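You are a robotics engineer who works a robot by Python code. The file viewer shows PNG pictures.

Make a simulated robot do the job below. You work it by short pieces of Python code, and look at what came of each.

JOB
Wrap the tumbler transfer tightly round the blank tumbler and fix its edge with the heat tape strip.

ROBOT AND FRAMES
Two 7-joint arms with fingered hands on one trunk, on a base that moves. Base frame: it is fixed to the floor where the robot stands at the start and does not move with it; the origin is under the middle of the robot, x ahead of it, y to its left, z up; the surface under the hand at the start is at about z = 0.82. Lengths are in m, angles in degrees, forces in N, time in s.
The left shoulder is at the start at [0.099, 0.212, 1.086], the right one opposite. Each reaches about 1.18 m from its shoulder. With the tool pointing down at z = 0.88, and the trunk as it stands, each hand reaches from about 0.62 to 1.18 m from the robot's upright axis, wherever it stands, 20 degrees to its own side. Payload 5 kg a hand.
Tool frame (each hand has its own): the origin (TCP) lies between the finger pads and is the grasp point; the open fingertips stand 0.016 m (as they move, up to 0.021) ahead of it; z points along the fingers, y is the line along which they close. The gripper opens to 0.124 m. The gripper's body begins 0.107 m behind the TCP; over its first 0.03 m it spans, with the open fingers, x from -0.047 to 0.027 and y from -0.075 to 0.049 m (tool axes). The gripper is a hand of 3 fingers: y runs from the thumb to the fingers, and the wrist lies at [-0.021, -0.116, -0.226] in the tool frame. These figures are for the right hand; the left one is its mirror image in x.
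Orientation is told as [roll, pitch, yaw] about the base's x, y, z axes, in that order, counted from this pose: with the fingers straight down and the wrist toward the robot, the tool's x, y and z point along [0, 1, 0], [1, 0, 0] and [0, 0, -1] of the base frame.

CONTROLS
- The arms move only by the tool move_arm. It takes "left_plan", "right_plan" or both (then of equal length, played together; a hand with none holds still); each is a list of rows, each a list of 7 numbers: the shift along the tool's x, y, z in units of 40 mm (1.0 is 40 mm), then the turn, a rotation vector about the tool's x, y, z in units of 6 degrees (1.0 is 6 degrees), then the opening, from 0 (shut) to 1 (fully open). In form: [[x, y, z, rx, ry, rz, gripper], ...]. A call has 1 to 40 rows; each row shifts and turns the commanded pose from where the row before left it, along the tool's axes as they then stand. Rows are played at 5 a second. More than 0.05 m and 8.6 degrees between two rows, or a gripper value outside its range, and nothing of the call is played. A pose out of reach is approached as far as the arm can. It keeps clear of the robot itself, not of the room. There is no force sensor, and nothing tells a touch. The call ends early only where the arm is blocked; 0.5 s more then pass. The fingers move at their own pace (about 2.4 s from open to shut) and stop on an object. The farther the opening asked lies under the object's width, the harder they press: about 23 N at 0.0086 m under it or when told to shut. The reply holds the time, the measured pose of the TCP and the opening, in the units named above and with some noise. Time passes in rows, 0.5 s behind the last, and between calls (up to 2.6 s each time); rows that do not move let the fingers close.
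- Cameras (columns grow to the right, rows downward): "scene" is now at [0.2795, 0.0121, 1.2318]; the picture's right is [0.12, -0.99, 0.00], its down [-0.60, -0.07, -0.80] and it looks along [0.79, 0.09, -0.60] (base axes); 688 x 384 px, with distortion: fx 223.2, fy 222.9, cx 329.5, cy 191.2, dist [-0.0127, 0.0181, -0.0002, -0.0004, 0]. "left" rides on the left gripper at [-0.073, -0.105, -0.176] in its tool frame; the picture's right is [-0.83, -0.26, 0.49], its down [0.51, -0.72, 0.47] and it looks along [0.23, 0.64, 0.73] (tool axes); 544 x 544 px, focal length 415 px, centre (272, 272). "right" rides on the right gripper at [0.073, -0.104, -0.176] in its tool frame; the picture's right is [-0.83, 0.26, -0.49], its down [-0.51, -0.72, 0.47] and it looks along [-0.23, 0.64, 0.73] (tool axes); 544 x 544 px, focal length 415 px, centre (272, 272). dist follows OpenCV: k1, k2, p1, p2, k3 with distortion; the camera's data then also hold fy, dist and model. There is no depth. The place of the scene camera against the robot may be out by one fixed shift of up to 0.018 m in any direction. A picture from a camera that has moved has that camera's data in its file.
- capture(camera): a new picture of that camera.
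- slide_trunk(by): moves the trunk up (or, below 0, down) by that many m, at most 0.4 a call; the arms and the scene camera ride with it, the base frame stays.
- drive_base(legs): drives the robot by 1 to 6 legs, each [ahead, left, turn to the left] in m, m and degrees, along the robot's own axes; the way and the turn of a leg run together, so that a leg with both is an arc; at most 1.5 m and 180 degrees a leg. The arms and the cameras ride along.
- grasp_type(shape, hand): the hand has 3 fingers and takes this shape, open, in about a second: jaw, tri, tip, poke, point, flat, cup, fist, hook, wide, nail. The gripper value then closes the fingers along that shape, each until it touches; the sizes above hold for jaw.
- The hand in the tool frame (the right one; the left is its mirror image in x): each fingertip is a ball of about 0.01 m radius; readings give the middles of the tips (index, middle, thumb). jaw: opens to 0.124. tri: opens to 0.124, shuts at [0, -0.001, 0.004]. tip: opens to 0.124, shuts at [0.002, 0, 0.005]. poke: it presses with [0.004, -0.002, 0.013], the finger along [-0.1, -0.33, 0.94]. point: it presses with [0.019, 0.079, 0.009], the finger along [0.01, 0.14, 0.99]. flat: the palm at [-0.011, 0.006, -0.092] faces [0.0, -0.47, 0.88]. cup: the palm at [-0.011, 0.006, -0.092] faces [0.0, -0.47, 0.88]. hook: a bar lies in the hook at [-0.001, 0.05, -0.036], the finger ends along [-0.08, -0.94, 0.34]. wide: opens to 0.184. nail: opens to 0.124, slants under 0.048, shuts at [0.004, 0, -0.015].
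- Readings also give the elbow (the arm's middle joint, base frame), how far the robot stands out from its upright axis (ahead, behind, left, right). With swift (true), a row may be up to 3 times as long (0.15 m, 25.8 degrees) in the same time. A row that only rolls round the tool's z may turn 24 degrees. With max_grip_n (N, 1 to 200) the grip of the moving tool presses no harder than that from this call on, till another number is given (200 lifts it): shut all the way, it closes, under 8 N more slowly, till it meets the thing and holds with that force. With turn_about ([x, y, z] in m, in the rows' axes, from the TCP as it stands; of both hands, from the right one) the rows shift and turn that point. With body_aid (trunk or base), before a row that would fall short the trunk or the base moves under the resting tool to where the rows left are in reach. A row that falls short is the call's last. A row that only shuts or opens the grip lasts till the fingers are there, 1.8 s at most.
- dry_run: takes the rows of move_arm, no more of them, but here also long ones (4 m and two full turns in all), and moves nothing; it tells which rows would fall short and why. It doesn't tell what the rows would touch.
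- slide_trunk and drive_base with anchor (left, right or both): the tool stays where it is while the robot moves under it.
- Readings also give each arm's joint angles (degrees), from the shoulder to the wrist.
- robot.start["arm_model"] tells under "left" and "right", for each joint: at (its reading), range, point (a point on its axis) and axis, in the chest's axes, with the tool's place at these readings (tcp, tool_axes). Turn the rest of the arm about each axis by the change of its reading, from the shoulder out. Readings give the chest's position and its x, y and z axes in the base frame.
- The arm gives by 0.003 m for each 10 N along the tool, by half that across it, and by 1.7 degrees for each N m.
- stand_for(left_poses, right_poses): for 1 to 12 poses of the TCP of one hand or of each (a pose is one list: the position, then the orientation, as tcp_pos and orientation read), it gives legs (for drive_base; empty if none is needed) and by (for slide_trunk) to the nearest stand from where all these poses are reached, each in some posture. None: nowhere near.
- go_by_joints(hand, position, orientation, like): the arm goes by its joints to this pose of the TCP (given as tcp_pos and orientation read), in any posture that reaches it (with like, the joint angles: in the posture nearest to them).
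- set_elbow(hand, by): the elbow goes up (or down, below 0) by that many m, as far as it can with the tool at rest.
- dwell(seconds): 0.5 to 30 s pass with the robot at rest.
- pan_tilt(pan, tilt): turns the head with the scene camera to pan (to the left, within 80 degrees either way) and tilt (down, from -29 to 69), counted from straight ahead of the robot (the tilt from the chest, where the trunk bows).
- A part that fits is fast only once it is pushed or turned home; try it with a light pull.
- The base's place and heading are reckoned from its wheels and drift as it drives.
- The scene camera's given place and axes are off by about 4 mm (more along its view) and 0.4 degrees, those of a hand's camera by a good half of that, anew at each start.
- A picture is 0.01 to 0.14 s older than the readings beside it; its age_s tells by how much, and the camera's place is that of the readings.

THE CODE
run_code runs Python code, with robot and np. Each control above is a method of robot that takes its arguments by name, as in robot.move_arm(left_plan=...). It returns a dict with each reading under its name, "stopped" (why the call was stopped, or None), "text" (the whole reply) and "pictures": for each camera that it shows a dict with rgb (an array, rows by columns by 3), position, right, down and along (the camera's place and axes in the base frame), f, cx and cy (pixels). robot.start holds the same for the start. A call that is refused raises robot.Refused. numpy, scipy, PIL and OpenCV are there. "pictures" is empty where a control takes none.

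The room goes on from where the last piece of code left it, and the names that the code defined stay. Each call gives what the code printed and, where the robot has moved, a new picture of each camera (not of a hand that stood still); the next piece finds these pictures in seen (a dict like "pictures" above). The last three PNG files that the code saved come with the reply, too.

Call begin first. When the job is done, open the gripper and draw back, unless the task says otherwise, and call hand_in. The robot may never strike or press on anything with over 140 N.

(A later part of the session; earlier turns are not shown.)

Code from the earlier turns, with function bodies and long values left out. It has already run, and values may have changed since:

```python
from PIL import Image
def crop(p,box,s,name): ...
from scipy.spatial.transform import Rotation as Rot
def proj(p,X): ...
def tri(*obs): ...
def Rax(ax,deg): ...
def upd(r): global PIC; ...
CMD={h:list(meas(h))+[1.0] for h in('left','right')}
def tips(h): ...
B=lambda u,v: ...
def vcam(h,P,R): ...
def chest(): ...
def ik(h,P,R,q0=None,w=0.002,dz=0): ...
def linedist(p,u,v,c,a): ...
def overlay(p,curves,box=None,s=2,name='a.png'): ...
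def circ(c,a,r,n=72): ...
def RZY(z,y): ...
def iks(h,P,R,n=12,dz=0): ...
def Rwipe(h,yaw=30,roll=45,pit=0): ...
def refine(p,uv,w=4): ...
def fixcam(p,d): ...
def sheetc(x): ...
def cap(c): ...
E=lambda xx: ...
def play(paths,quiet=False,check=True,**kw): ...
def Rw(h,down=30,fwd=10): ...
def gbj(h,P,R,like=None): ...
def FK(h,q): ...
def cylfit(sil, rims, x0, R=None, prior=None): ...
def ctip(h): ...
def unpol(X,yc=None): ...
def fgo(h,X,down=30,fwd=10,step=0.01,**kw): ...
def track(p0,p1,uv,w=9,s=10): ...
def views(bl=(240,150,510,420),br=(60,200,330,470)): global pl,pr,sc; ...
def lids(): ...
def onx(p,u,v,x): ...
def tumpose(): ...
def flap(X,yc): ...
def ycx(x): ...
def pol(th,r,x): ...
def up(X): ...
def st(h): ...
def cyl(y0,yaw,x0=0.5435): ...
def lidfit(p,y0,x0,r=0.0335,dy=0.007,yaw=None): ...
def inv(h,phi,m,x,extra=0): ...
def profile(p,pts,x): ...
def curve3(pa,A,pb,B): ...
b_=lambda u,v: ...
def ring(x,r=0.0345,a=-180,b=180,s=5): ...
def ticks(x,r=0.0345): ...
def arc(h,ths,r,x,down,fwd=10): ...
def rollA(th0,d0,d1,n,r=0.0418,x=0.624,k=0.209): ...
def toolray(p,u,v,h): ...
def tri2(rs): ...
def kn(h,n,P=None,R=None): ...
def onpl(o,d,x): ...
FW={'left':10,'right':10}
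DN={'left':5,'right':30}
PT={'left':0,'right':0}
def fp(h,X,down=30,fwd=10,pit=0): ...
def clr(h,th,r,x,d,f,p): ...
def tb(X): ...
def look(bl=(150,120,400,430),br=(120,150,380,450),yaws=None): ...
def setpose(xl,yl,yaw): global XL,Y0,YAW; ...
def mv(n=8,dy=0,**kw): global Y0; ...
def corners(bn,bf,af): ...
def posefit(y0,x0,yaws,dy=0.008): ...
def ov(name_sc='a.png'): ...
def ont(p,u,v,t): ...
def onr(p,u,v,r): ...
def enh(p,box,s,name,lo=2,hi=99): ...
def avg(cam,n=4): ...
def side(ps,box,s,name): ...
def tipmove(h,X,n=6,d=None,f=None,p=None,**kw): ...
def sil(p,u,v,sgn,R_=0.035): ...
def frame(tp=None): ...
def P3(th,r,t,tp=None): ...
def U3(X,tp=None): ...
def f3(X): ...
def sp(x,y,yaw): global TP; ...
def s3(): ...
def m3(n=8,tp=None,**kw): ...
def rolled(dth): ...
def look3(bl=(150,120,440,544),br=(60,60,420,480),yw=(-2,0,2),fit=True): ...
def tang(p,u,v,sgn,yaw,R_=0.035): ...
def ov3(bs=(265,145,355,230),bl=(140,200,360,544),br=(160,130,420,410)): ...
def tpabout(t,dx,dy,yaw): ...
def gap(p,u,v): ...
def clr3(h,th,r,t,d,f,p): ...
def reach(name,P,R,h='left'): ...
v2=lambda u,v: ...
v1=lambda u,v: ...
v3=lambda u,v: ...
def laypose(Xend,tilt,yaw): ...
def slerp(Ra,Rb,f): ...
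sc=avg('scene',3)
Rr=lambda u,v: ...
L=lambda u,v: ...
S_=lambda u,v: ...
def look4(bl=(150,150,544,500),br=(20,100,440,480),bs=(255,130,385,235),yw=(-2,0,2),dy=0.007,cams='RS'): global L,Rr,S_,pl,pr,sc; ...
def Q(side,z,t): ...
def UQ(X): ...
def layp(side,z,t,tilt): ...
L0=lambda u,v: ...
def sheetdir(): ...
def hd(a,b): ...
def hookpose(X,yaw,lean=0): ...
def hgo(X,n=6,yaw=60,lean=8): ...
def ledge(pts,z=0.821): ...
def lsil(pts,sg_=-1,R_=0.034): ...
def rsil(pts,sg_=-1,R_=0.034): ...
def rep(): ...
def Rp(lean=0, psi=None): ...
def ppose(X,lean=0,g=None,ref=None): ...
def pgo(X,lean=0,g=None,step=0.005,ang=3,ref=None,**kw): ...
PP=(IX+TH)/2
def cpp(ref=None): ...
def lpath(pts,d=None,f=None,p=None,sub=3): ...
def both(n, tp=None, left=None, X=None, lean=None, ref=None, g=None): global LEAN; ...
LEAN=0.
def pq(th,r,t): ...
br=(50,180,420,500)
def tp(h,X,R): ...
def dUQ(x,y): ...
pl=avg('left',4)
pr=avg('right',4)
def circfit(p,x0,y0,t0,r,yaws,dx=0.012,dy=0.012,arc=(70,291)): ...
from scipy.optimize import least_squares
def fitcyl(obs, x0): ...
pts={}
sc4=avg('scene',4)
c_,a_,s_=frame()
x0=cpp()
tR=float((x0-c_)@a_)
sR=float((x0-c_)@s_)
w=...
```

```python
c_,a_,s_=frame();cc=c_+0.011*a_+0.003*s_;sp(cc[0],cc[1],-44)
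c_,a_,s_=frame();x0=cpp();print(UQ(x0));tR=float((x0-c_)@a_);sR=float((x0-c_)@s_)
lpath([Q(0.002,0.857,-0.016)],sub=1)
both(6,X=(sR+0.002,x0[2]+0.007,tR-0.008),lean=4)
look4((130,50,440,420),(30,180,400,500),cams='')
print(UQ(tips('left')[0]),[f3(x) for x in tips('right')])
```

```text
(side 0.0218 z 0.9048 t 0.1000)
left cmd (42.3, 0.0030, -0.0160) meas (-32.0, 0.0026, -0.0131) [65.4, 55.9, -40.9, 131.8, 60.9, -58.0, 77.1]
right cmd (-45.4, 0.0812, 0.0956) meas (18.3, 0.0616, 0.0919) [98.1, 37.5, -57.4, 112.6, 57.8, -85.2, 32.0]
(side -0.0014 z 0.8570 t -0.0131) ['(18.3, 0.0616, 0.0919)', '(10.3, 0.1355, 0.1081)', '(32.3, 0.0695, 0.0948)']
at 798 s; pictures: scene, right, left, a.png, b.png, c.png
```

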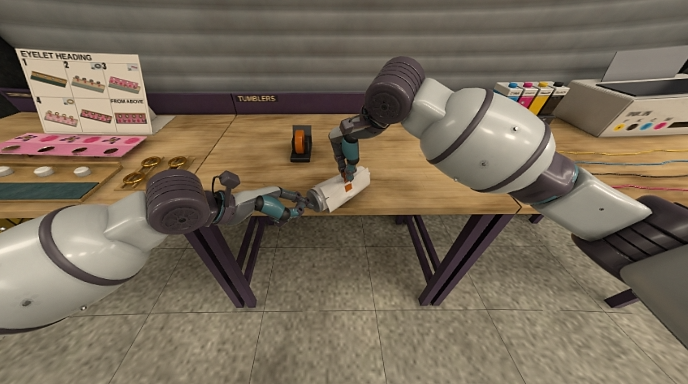

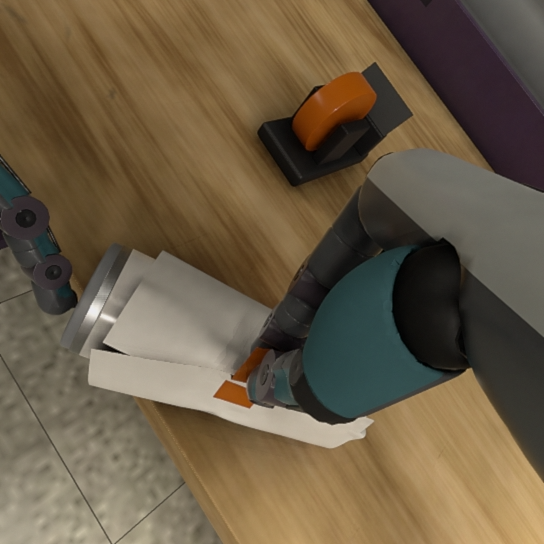

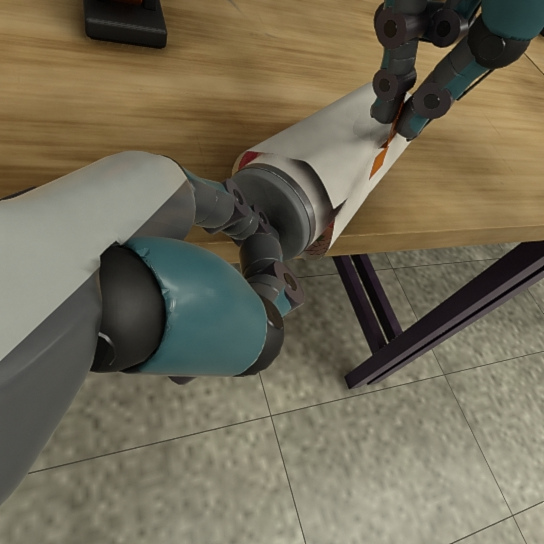

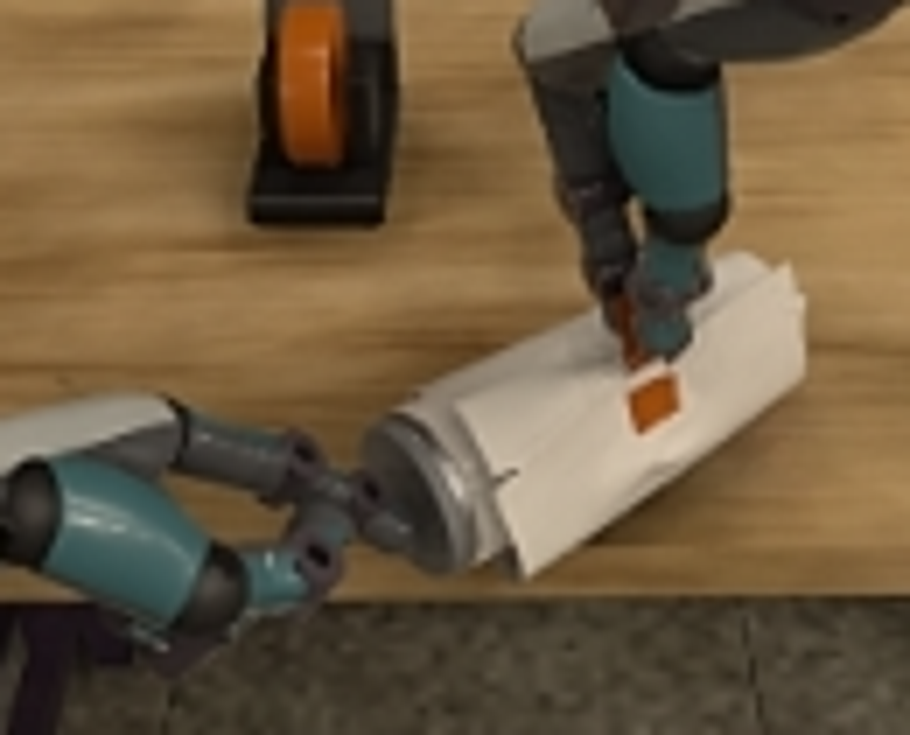

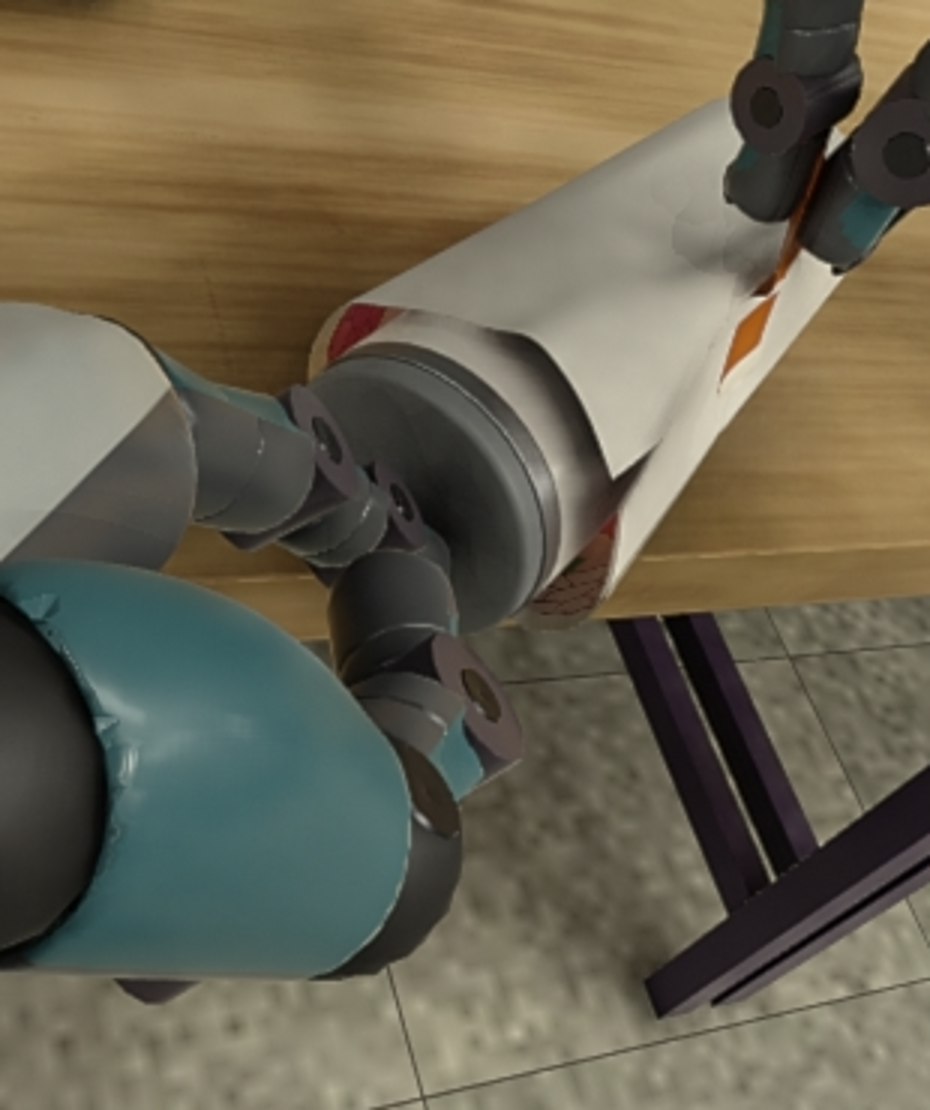

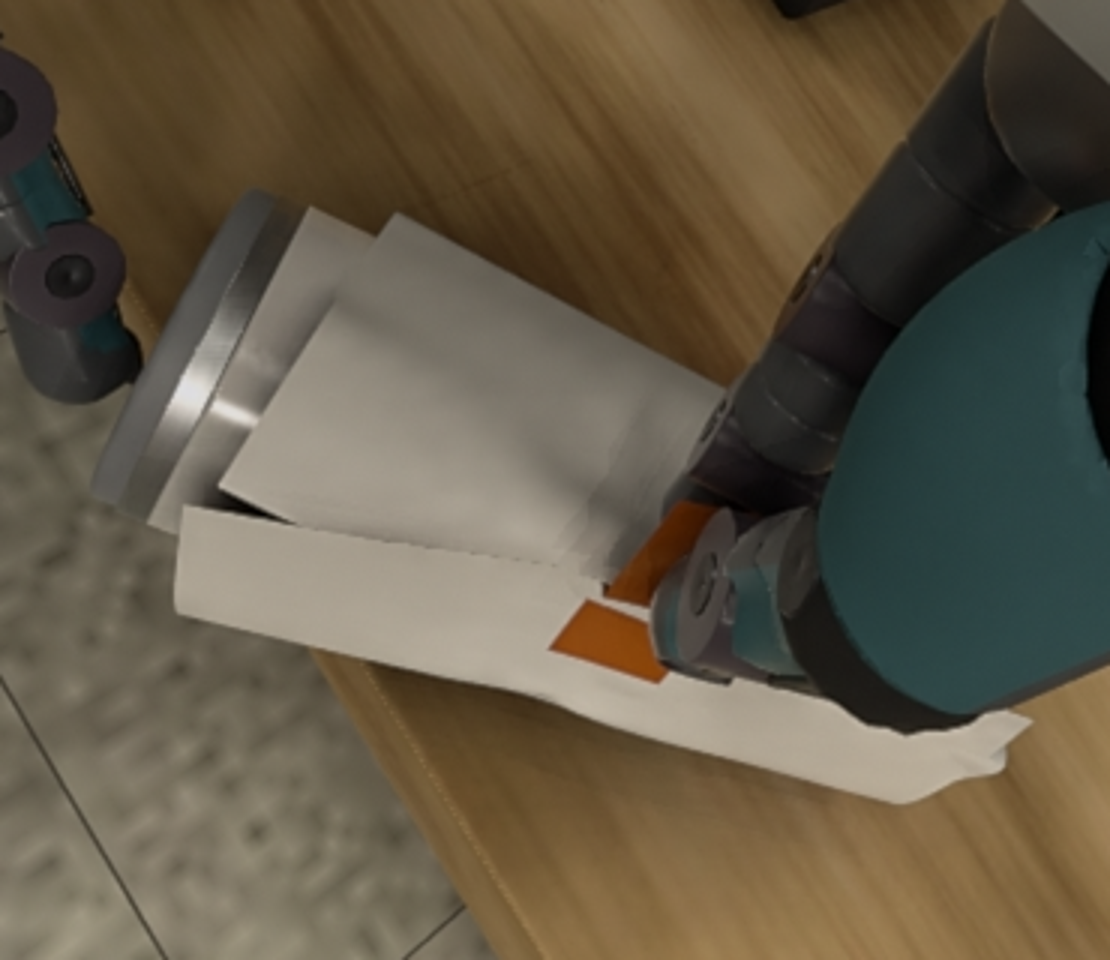

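```python
print('pl age',pl.get('age_s'))
for yaw in (-50,-54,-58):
    l1=tang(*Rr(308,207),-1,yaw,0.034);l2=tang(*Rr(377,238),-1,yaw,0.034);r1=tang(*Rr(148,522),1,yaw,0.034)
    a1=tang(*Rr(400,212),-1,yaw,0.0345);a2=tang(*Rr(725,387),-1,yaw,0.0345);b1=tang(*L(355,303),-1,yaw,0.0345);b2=tang(*L(705,103),-1,yaw,0.0345)
    print(yaw,l1,l2,r1,hd(l1,l2),'sheet',a1,a2,hd(a1,a2),b1,b2,hd(b1,b2))
print(circfit(pl,0.575,0.128,0,0.0335,(-50,-54,-58),arc=(70,200)))
crop(sc,(298,155,378,222),13,'a.png');crop(pr,(300,390,390,460),12,'b.png')
```

```text
pl age 0.101
-50 [0.5896 0.1198] [0.5987 0.1082] [0.5875 0.1227] -51.9 sheet [0.6058 0.1111] [0.6508 0.0433] -56.4 [0.6082 0.1088] [ 0.7055 -0.0341] -55.7
-54 [0.5883 0.1215] [0.5974 0.1098] [0.5889 0.1209] -52.1 sheet [0.6045 0.1127] [0.6493 0.0451] -56.5 [0.6056 0.1121] [ 0.6997 -0.0266] -55.8
-58 [0.5872 0.1232] [0.5962 0.1115] [0.5902 0.119 ] -52.4 sheet [0.6034 0.1144] [0.648 0.047] -56.5 [0.6034 0.1153] [ 0.6952 -0.02  ] -55.8
(np.float64(0.156), np.float64(0.566), np.float64(0.1238), -50)
at 798 s; pictures: a.png, b.png
```

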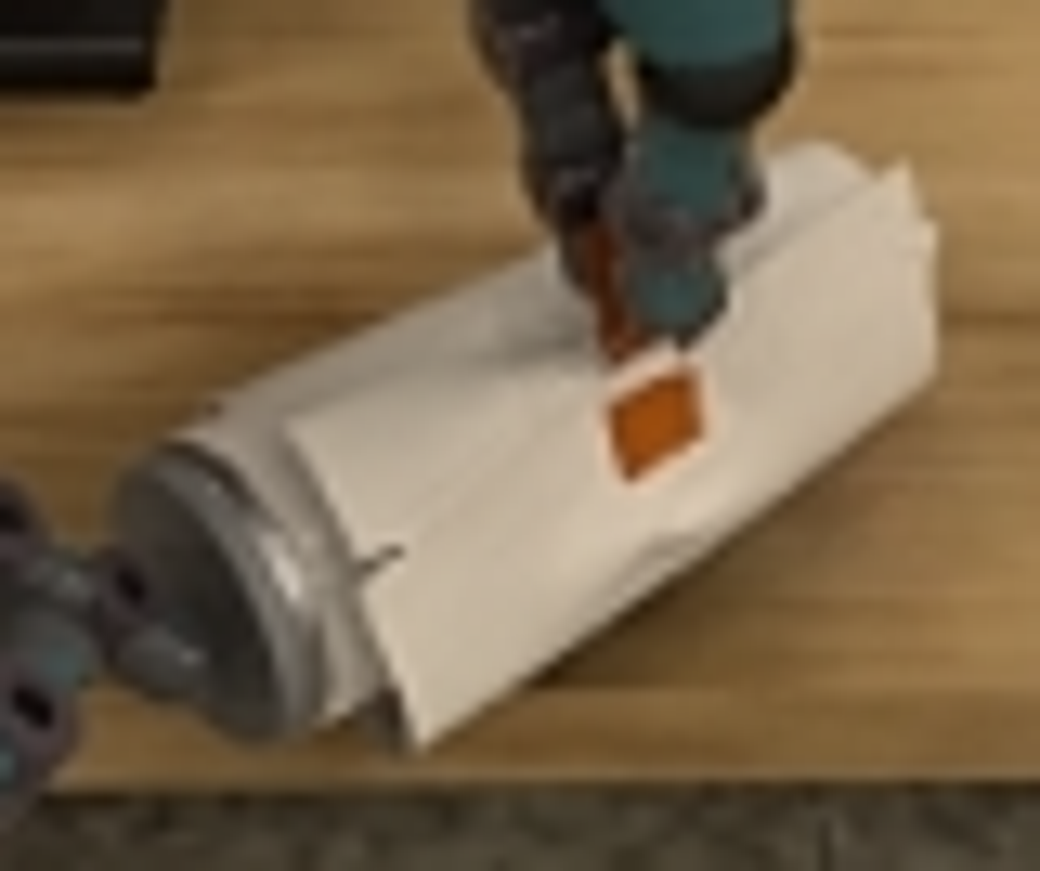

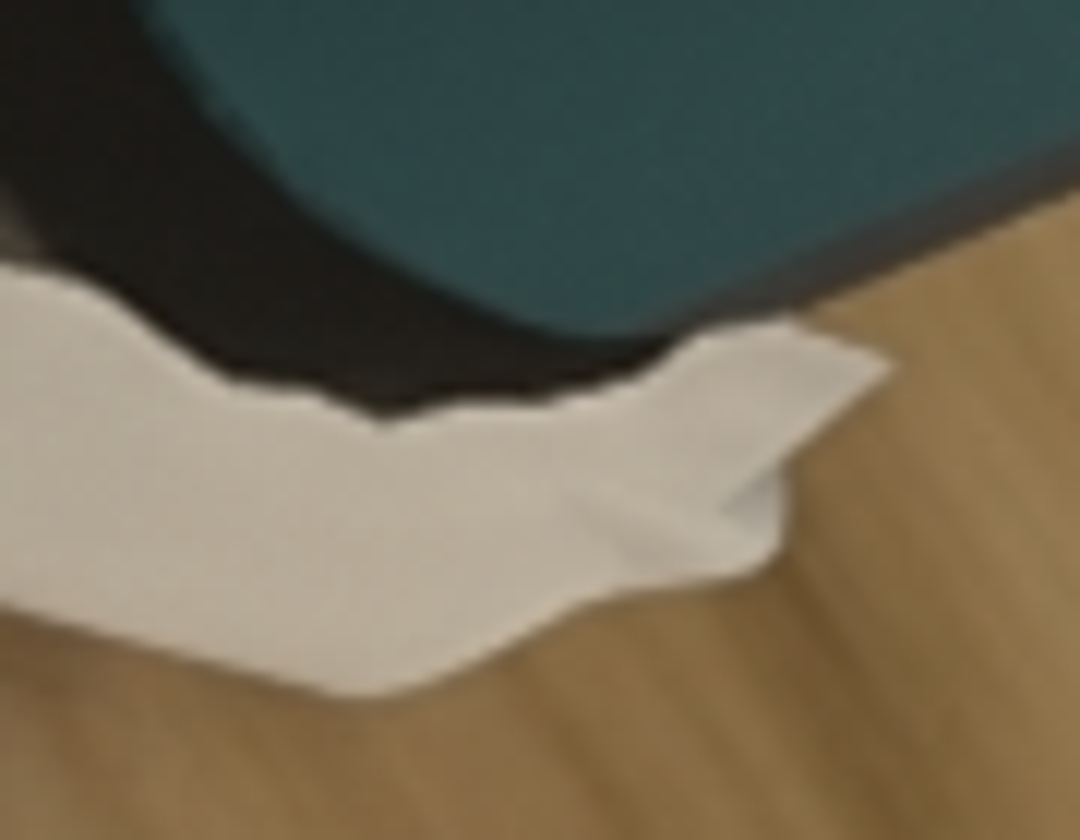

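```python
pr_a,sc_a,pl_a=pr,sc,pl
upd(robot.dwell(seconds=0.5))
look4((130,50,440,420),(30,180,400,500),cams='')
Image.fromarray(np.clip(np.abs(pr['rgb'].astype(int)-pr_a['rgb'].astype(int))*4,0,255).astype(np.uint8)).crop((30,180,400,500)).resize((1110,960)).save('b.png')
```

```text
left cmd (42.3, 0.0030, -0.0160) meas (7.3, 0.0025, -0.0146) [65.5, 55.9, -40.9, 131.8, 61.0, -58.0, 77.0]
right cmd (-45.4, 0.0812, 0.0956) meas (17.9, 0.0613, 0.0919) [98.1, 37.4, -57.4, 112.5, 57.9, -85.2, 32.0]
at 798 s; pictures: scene, left, a.png, c.png, b.png
```

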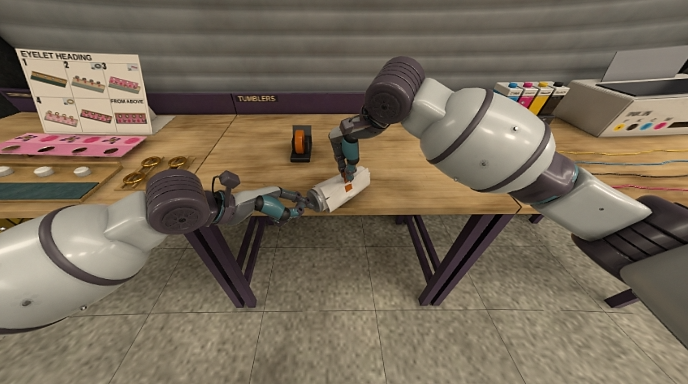

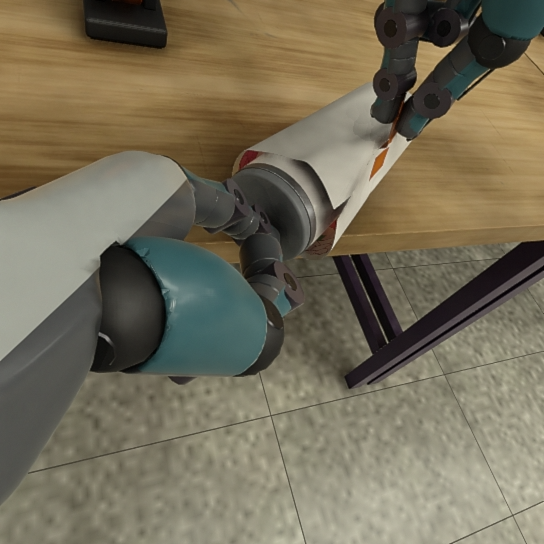

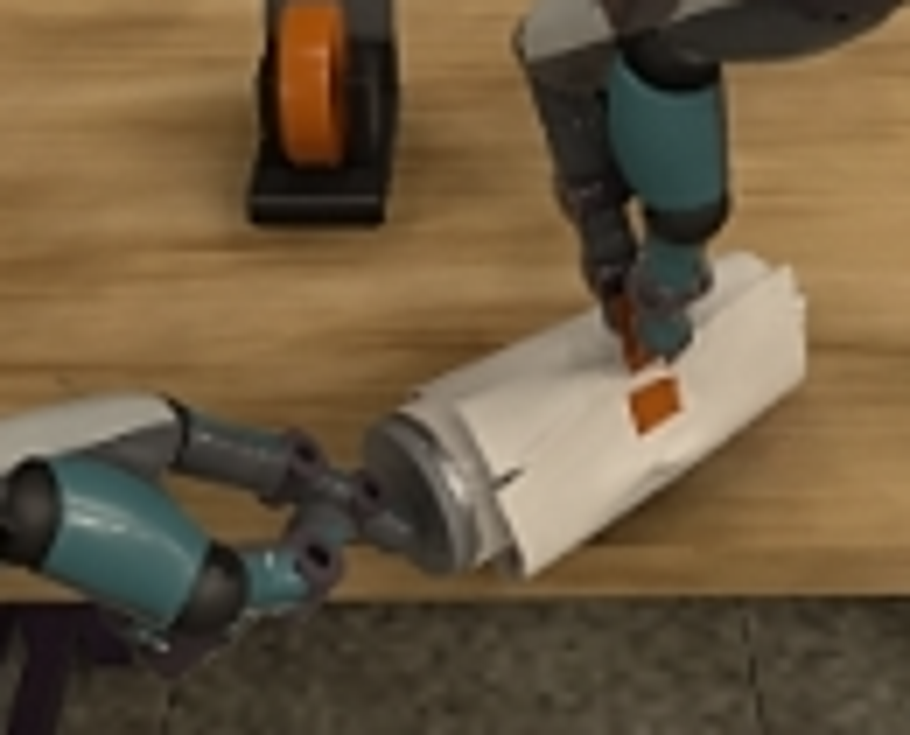

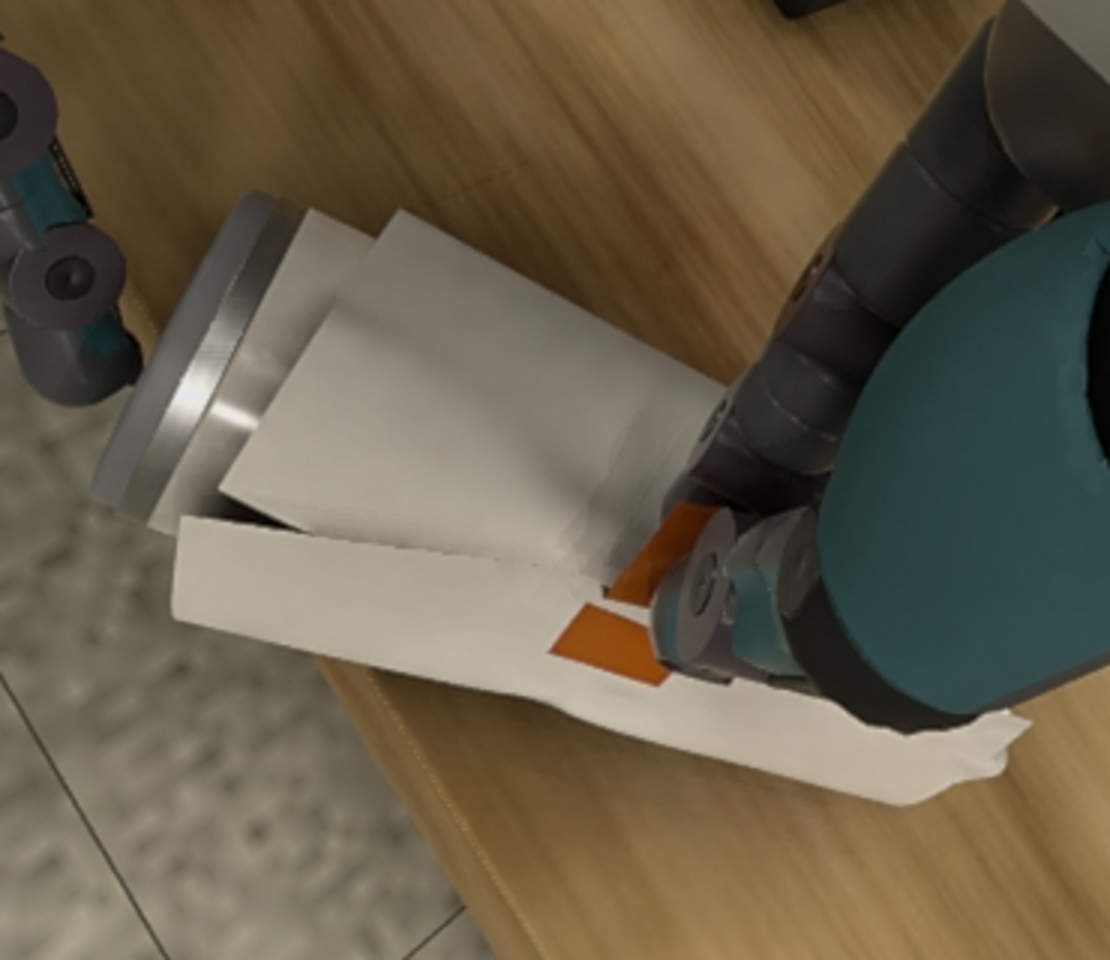

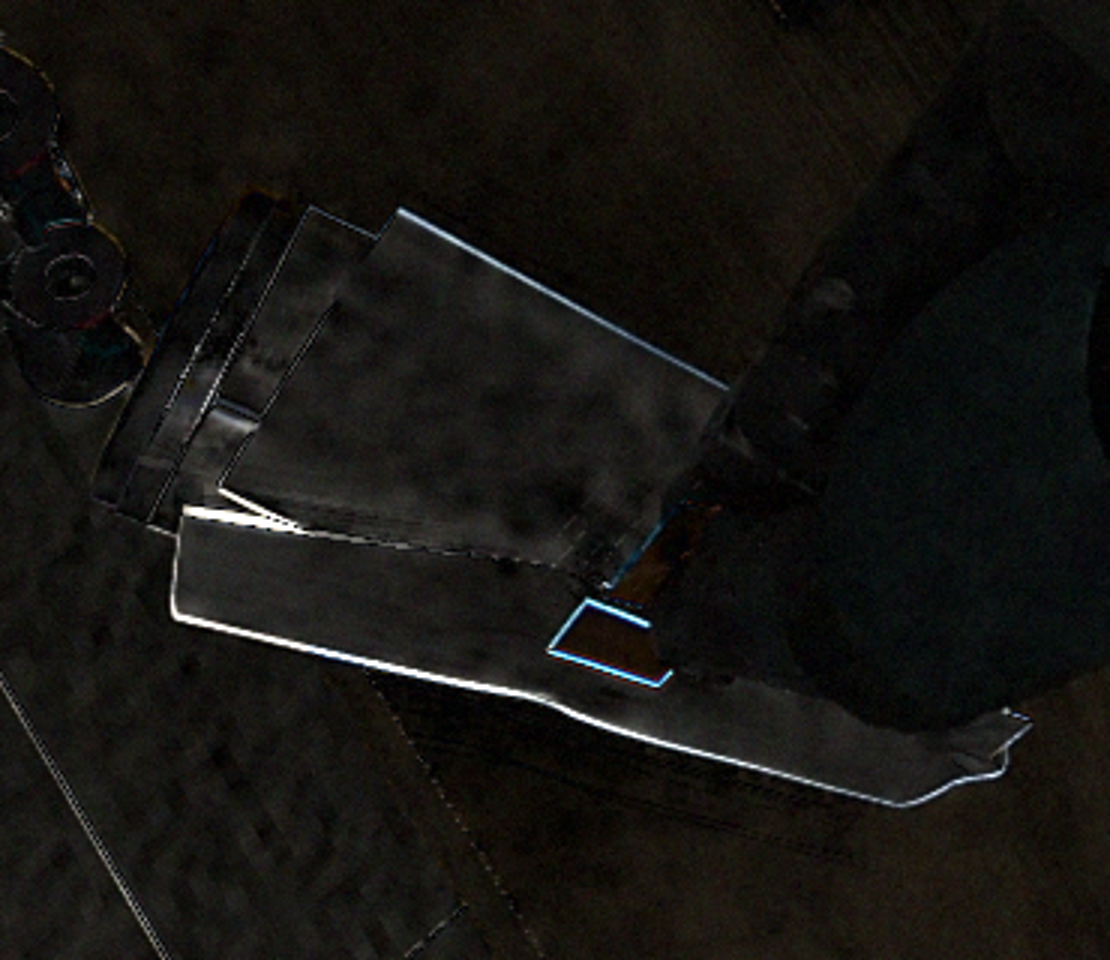

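```python
sp(0.578,0.134,-53)
print(UQ(ctip('left')),UQ(tips('left')[0]),UQ(cpp()))
def sv(X):
    c_,a_,s_=frame();d_=X-c_;return np.array([d_@s_,X[2],d_@a_])
def duo(n,XL=None,XR=None,dpsi=0,lean=None,f=None):
    # world targets: left tip and right pinch; right hand turns by dpsi about the vertical (frame heading is used for it)
    global LEAN
    ps={}
    if XL is not None:
        a=ctip('left');f0=FW['left'];f1=f0 if f is None else f
        ps['left']=[fp('left',a+(XL-a)*s,DN['left'],f0+(f1-f0)*s,PT['left']) for s in np.linspace(0,1,n+1)[1:]];FW['left']=f1
    if XR is not None:
        x0=cpp();R0_=CMD['right'][1];R1_=Rp(LEAN if lean is None else lean) if dpsi is None else Rax([0,0,1],dpsi)@R0_
        rv=Rot.from_matrix(R1_@R0_.T).as_rotvec();ps['right']=[]
        for s in np.linspace(0,1,n+1)[1:]:
            R_=Rot.from_rotvec(rv*s).as_matrix()@R0_;ps['right'].append([x0+(XR-x0)*s-R_@PP,R_,CMD['right'][2]])
        if lean is not None and dpsi is None: LEAN=lean
    play(ps,quiet=True)
duo(3,XL=Q(0.004,0.857,-0.020));duo(3,XL=Q(0.018,0.855,-0.018));duo(2,XL=Q(0.018,0.855,-0.012))
p0=sv(cpp())
duo(10,XL=Q(0.022,0.855,0.008),XR=Q(p0[0]-0.004,p0[1]-0.002,p0[2]+0.014))
look4((130,50,440,420),(30,180,400,500),cams='')
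```

```text
(side 0.0157 z 0.8570 t -0.0092) (side 0.0138 z 0.8573 t -0.0081) (side 0.0204 z 0.9118 t 0.1010)
left cmd (89.5, 0.0220, 0.0080) meas (90.4, 0.0212, 0.0084) [66.2, 53.1, -41.7, 131.3, 58.9, -59.8, 78.1]
right cmd (-49.6, 0.0850, 0.1057) meas (11.9, 0.0581, 0.1120) [98.1, 37.7, -57.1, 110.9, 58.2, -84.4, 30.3]
at 803 s; pictures: scene, right, left, a.png, b.png, c.png
```

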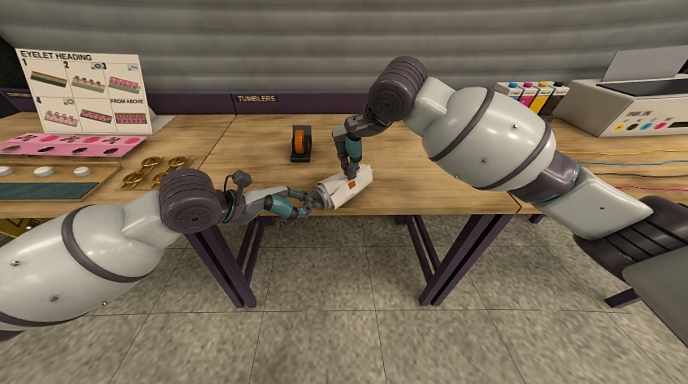

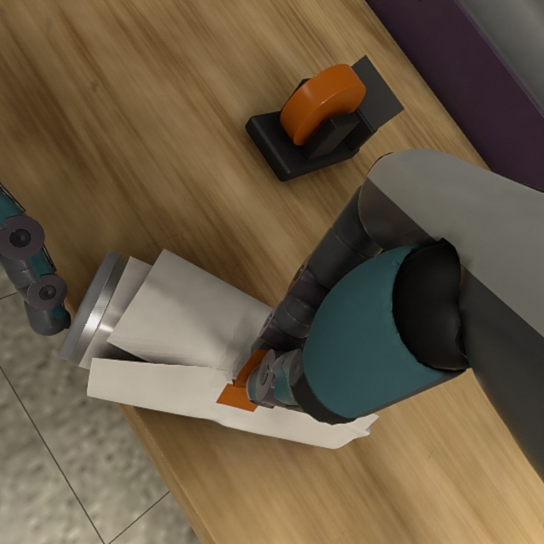

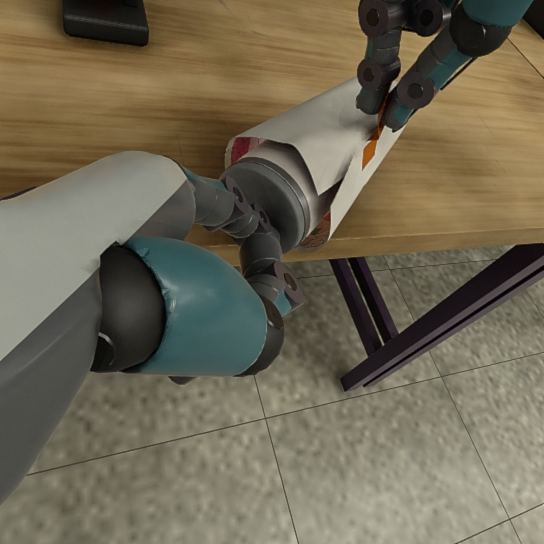

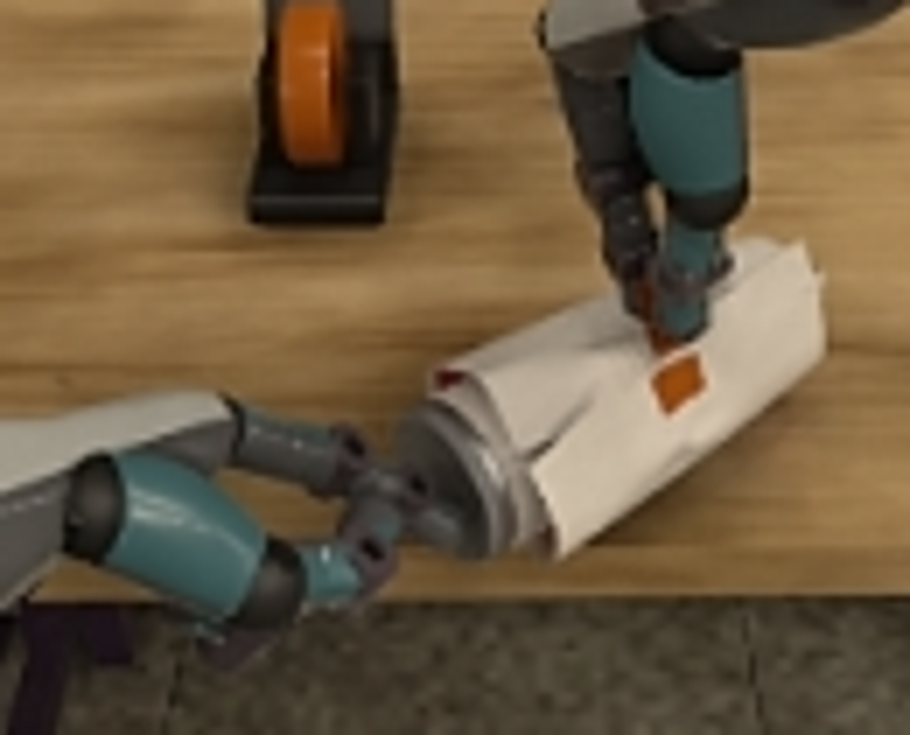

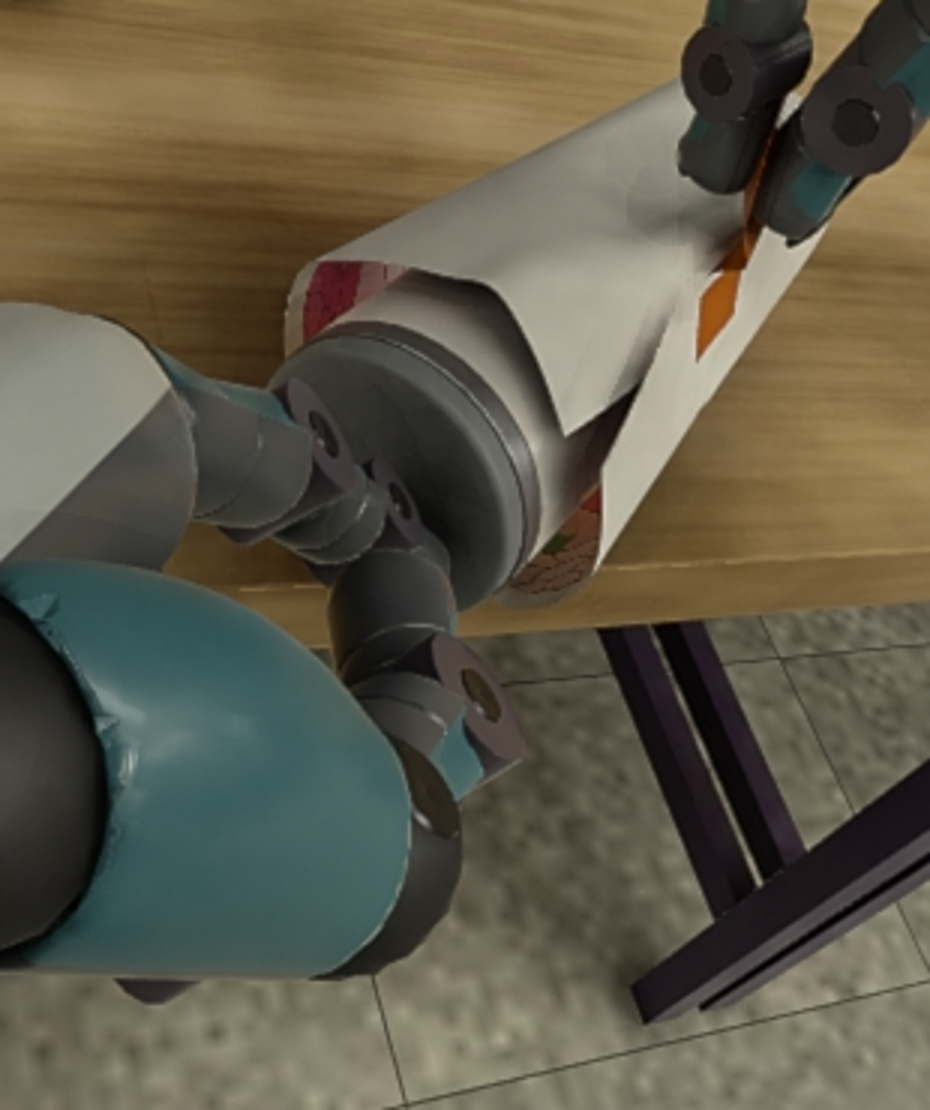

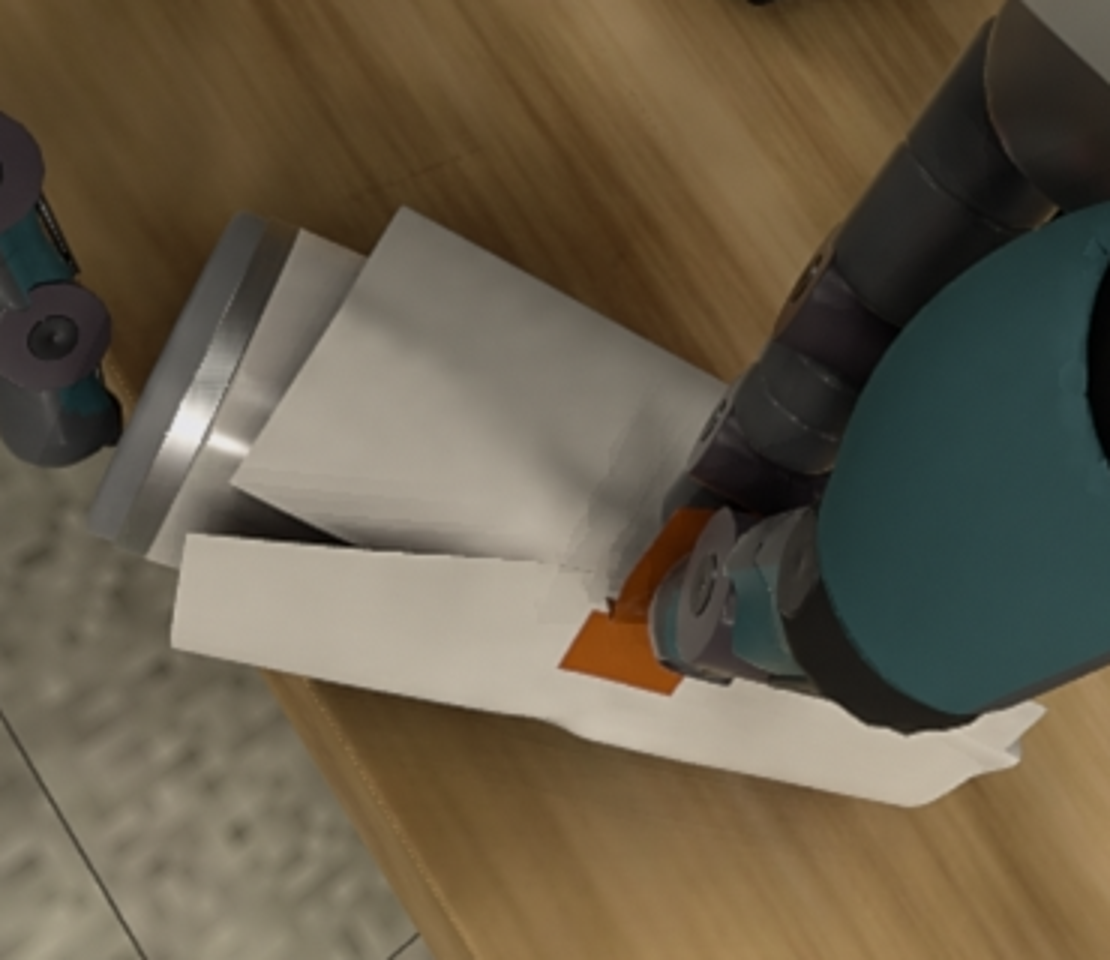

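```python
def rpose(l1,l2,r1,yaw):
    for _ in range(2):
        p1=tang(*Rr(*l1),-1,yaw,0.034);p2=tang(*Rr(*l2),-1,yaw,0.034);p3=tang(*Rr(*r1),1,yaw,0.034);h_=hd(p1,p2)
    a_=np.array([np.cos(np.radians(yaw)),np.sin(np.radians(yaw))]);return ((p1+p3)/2-0.017*a_).round(4),h_,p1,p3
print(rpose((300,230),(365,257),(147,553),-50))
a1=tang(*Rr(405,207),-1,-50,0.0345);a2=tang(*Rr(725,383),-1,-50,0.0345);print(hd(a1,a2))
lc=rpose((300,230),(365,257),(147,553),-50)[0];sp(lc[0],lc[1],-50)
l0=sv(ctip('left'));p0=sv(cpp());print(l0,p0)
duo(12,XL=Q(l0[0]+0.008,0.855,l0[2]+0.025),XR=Q(p0[0]-0.008,p0[1],p0[2]+0.022),dpsi=3)
look4((130,50,440,420),(30,180,400,500),cams='')
```

```text
(array([0.5828, 0.1205]), -50.4, array([0.594 , 0.1065]), array([0.5934, 0.1085]))
-57.0
[ 0.0174  0.855  -0.0066] [0.0174 0.9098 0.1005]
left cmd (89.5, 0.0254, 0.0184) meas (92.4, 0.0238, 0.0202) [68.4, 49.4, -43.8, 129.8, 56.6, -61.6, 79.5]
right cmd (-52.5, 0.0904, 0.1132) meas (6.1, 0.0543, 0.1200) [98.3, 37.8, -56.6, 107.4, 60.2, -82.5, 24.6]
at 806 s; pictures: scene, right, left, a.png, b.png, c.png
```

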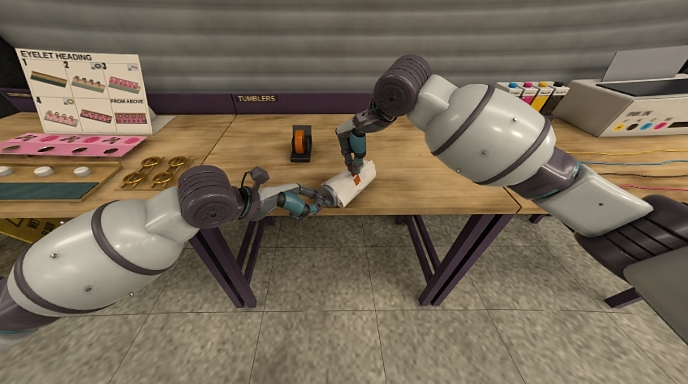

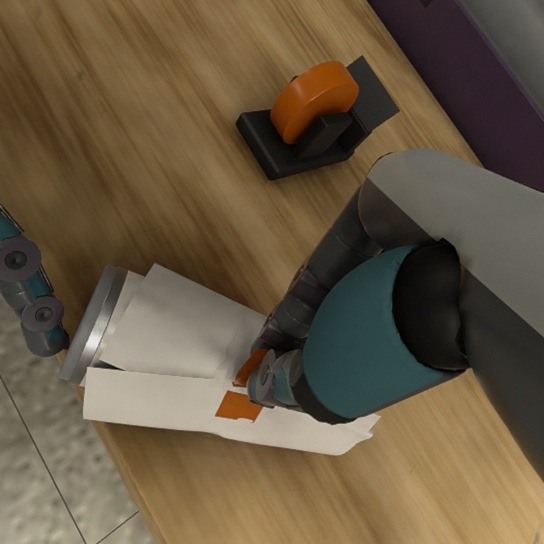

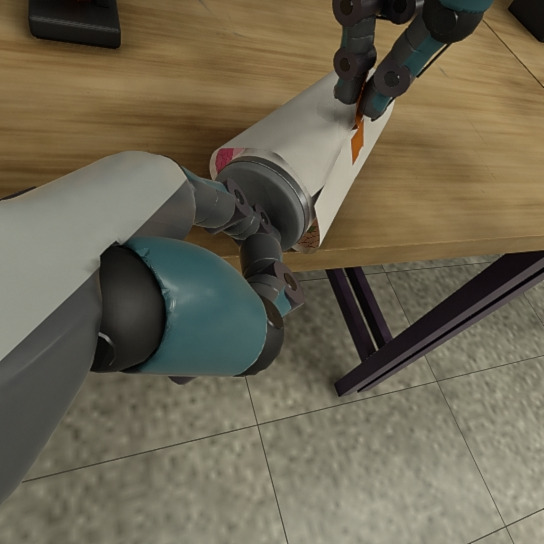

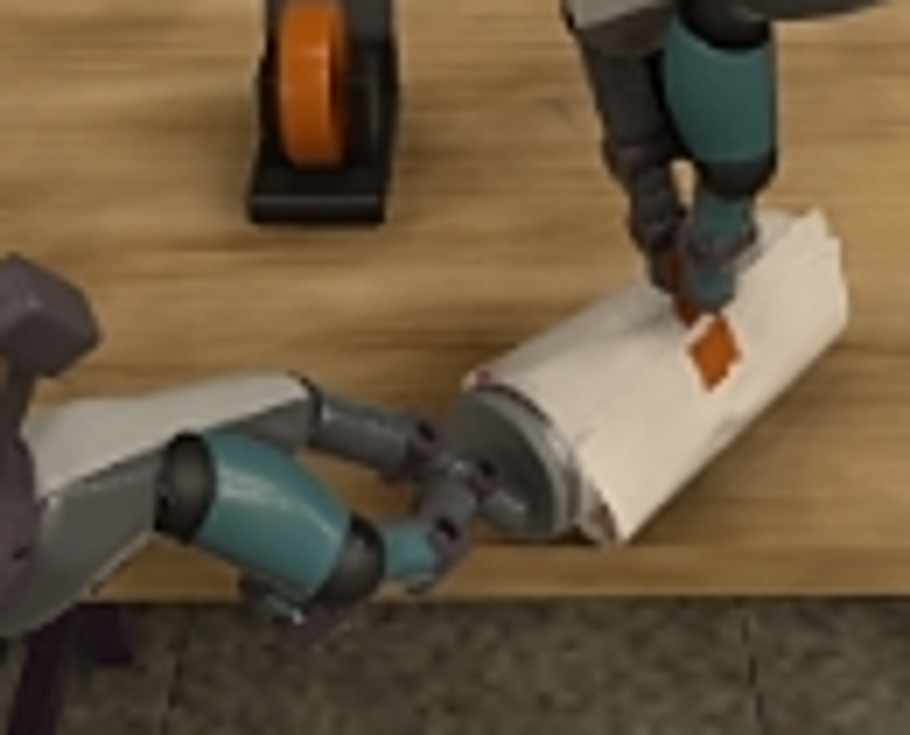

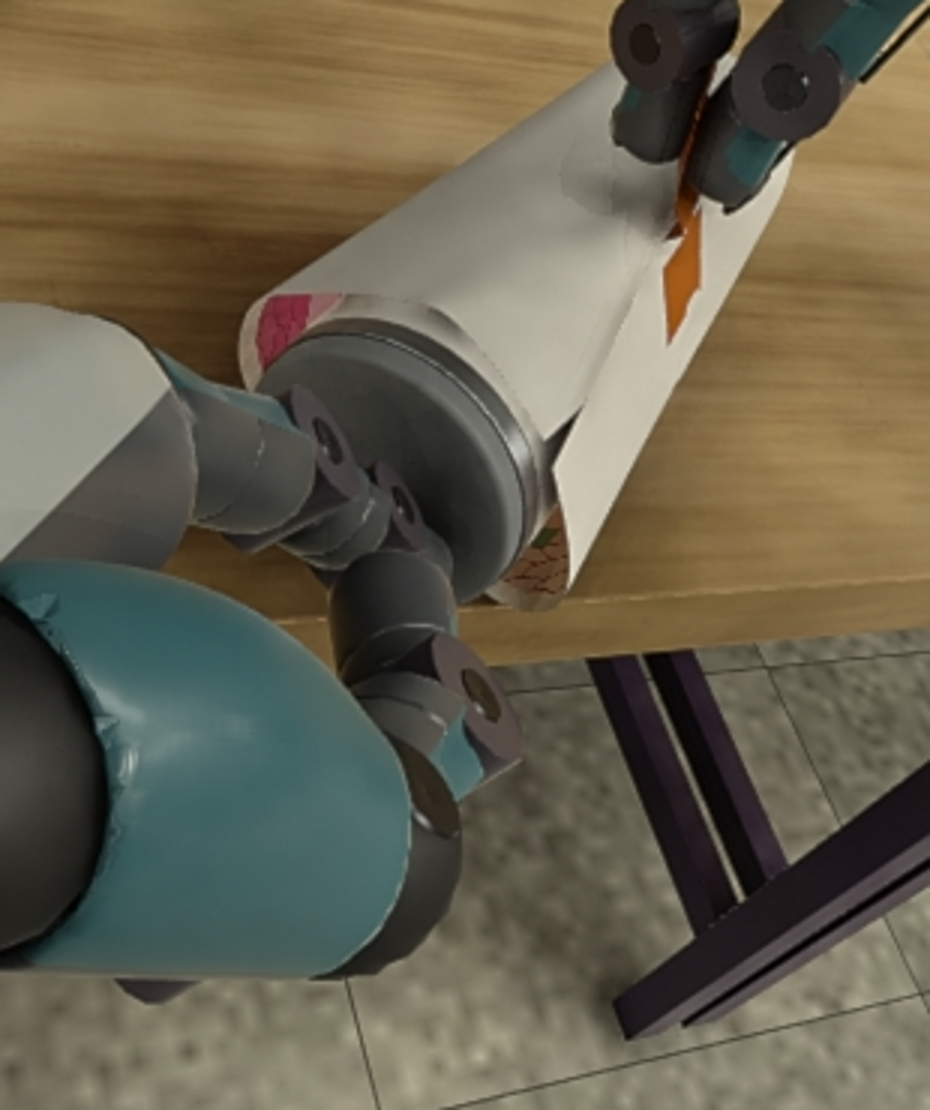

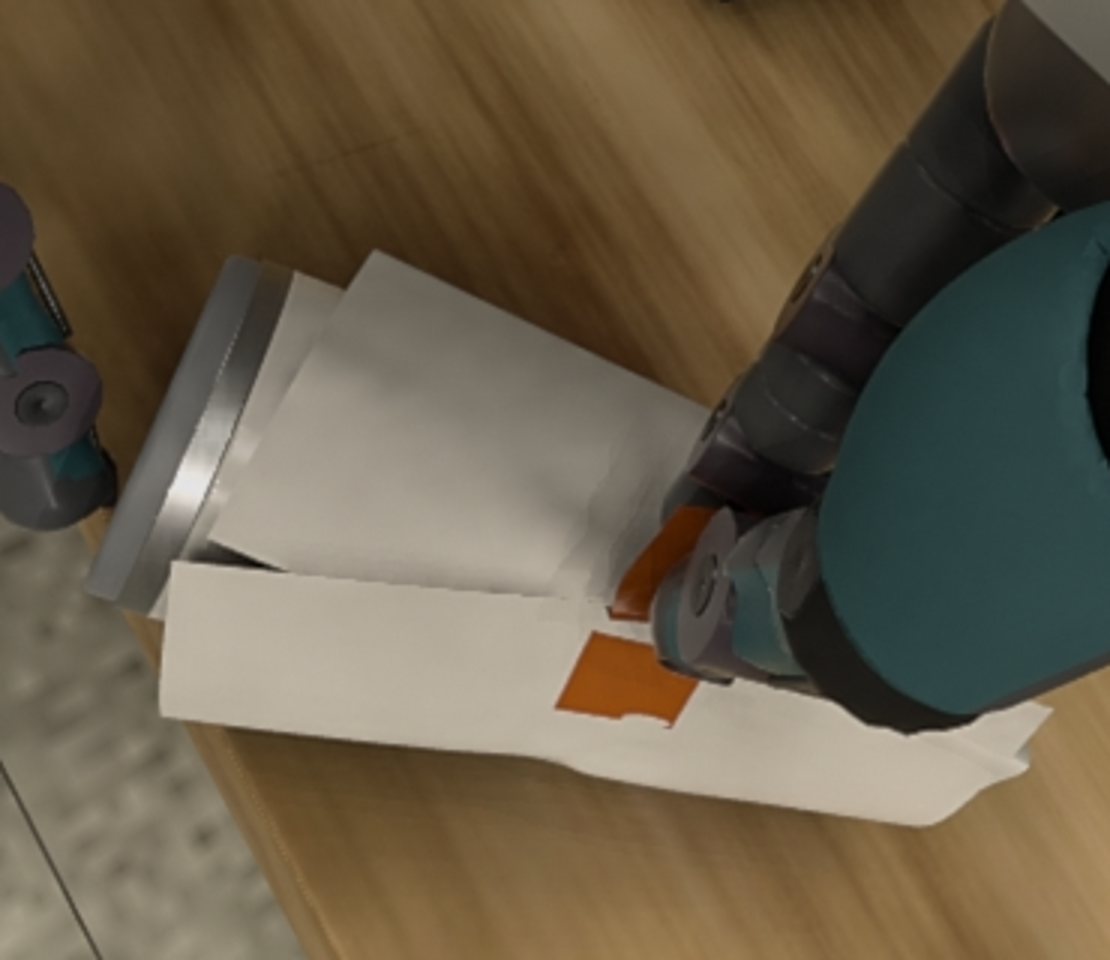

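```python
r_=rpose((294,272),(345,290),(148,614),-44);print(r_)
lc=r_[0];sp(lc[0],lc[1],-44.5)
l0=sv(ctip('left'));p0=sv(cpp());print(l0,p0)
duo(12,XL=Q(l0[0]+0.007,0.855,l0[2]+0.026),XR=Q(p0[0]-0.005,p0[1],p0[2]+0.021),dpsi=4)
look4((130,50,440,420),(30,180,400,500),cams='')
```

```text
(array([0.5942, 0.094 ]), -45.0, array([0.6074, 0.081 ]), array([0.6054, 0.0834]))
[ 0.0161  0.855  -0.0108] [0.0101 0.9098 0.0943]
left cmd (89.5, 0.0231, 0.0152) meas (92.5, 0.0203, 0.0198) [70.3, 45.4, -45.1, 127.6, 54.9, -63.6, 80.2]
right cmd (-54.2, 0.0940, 0.1082) meas (0.8, 0.0559, 0.1145) [98.5, 37.8, -55.9, 103.9, 63.0, -80.5, 17.4]
at 809 s; pictures: scene, right, left, a.png, b.png, c.png
```

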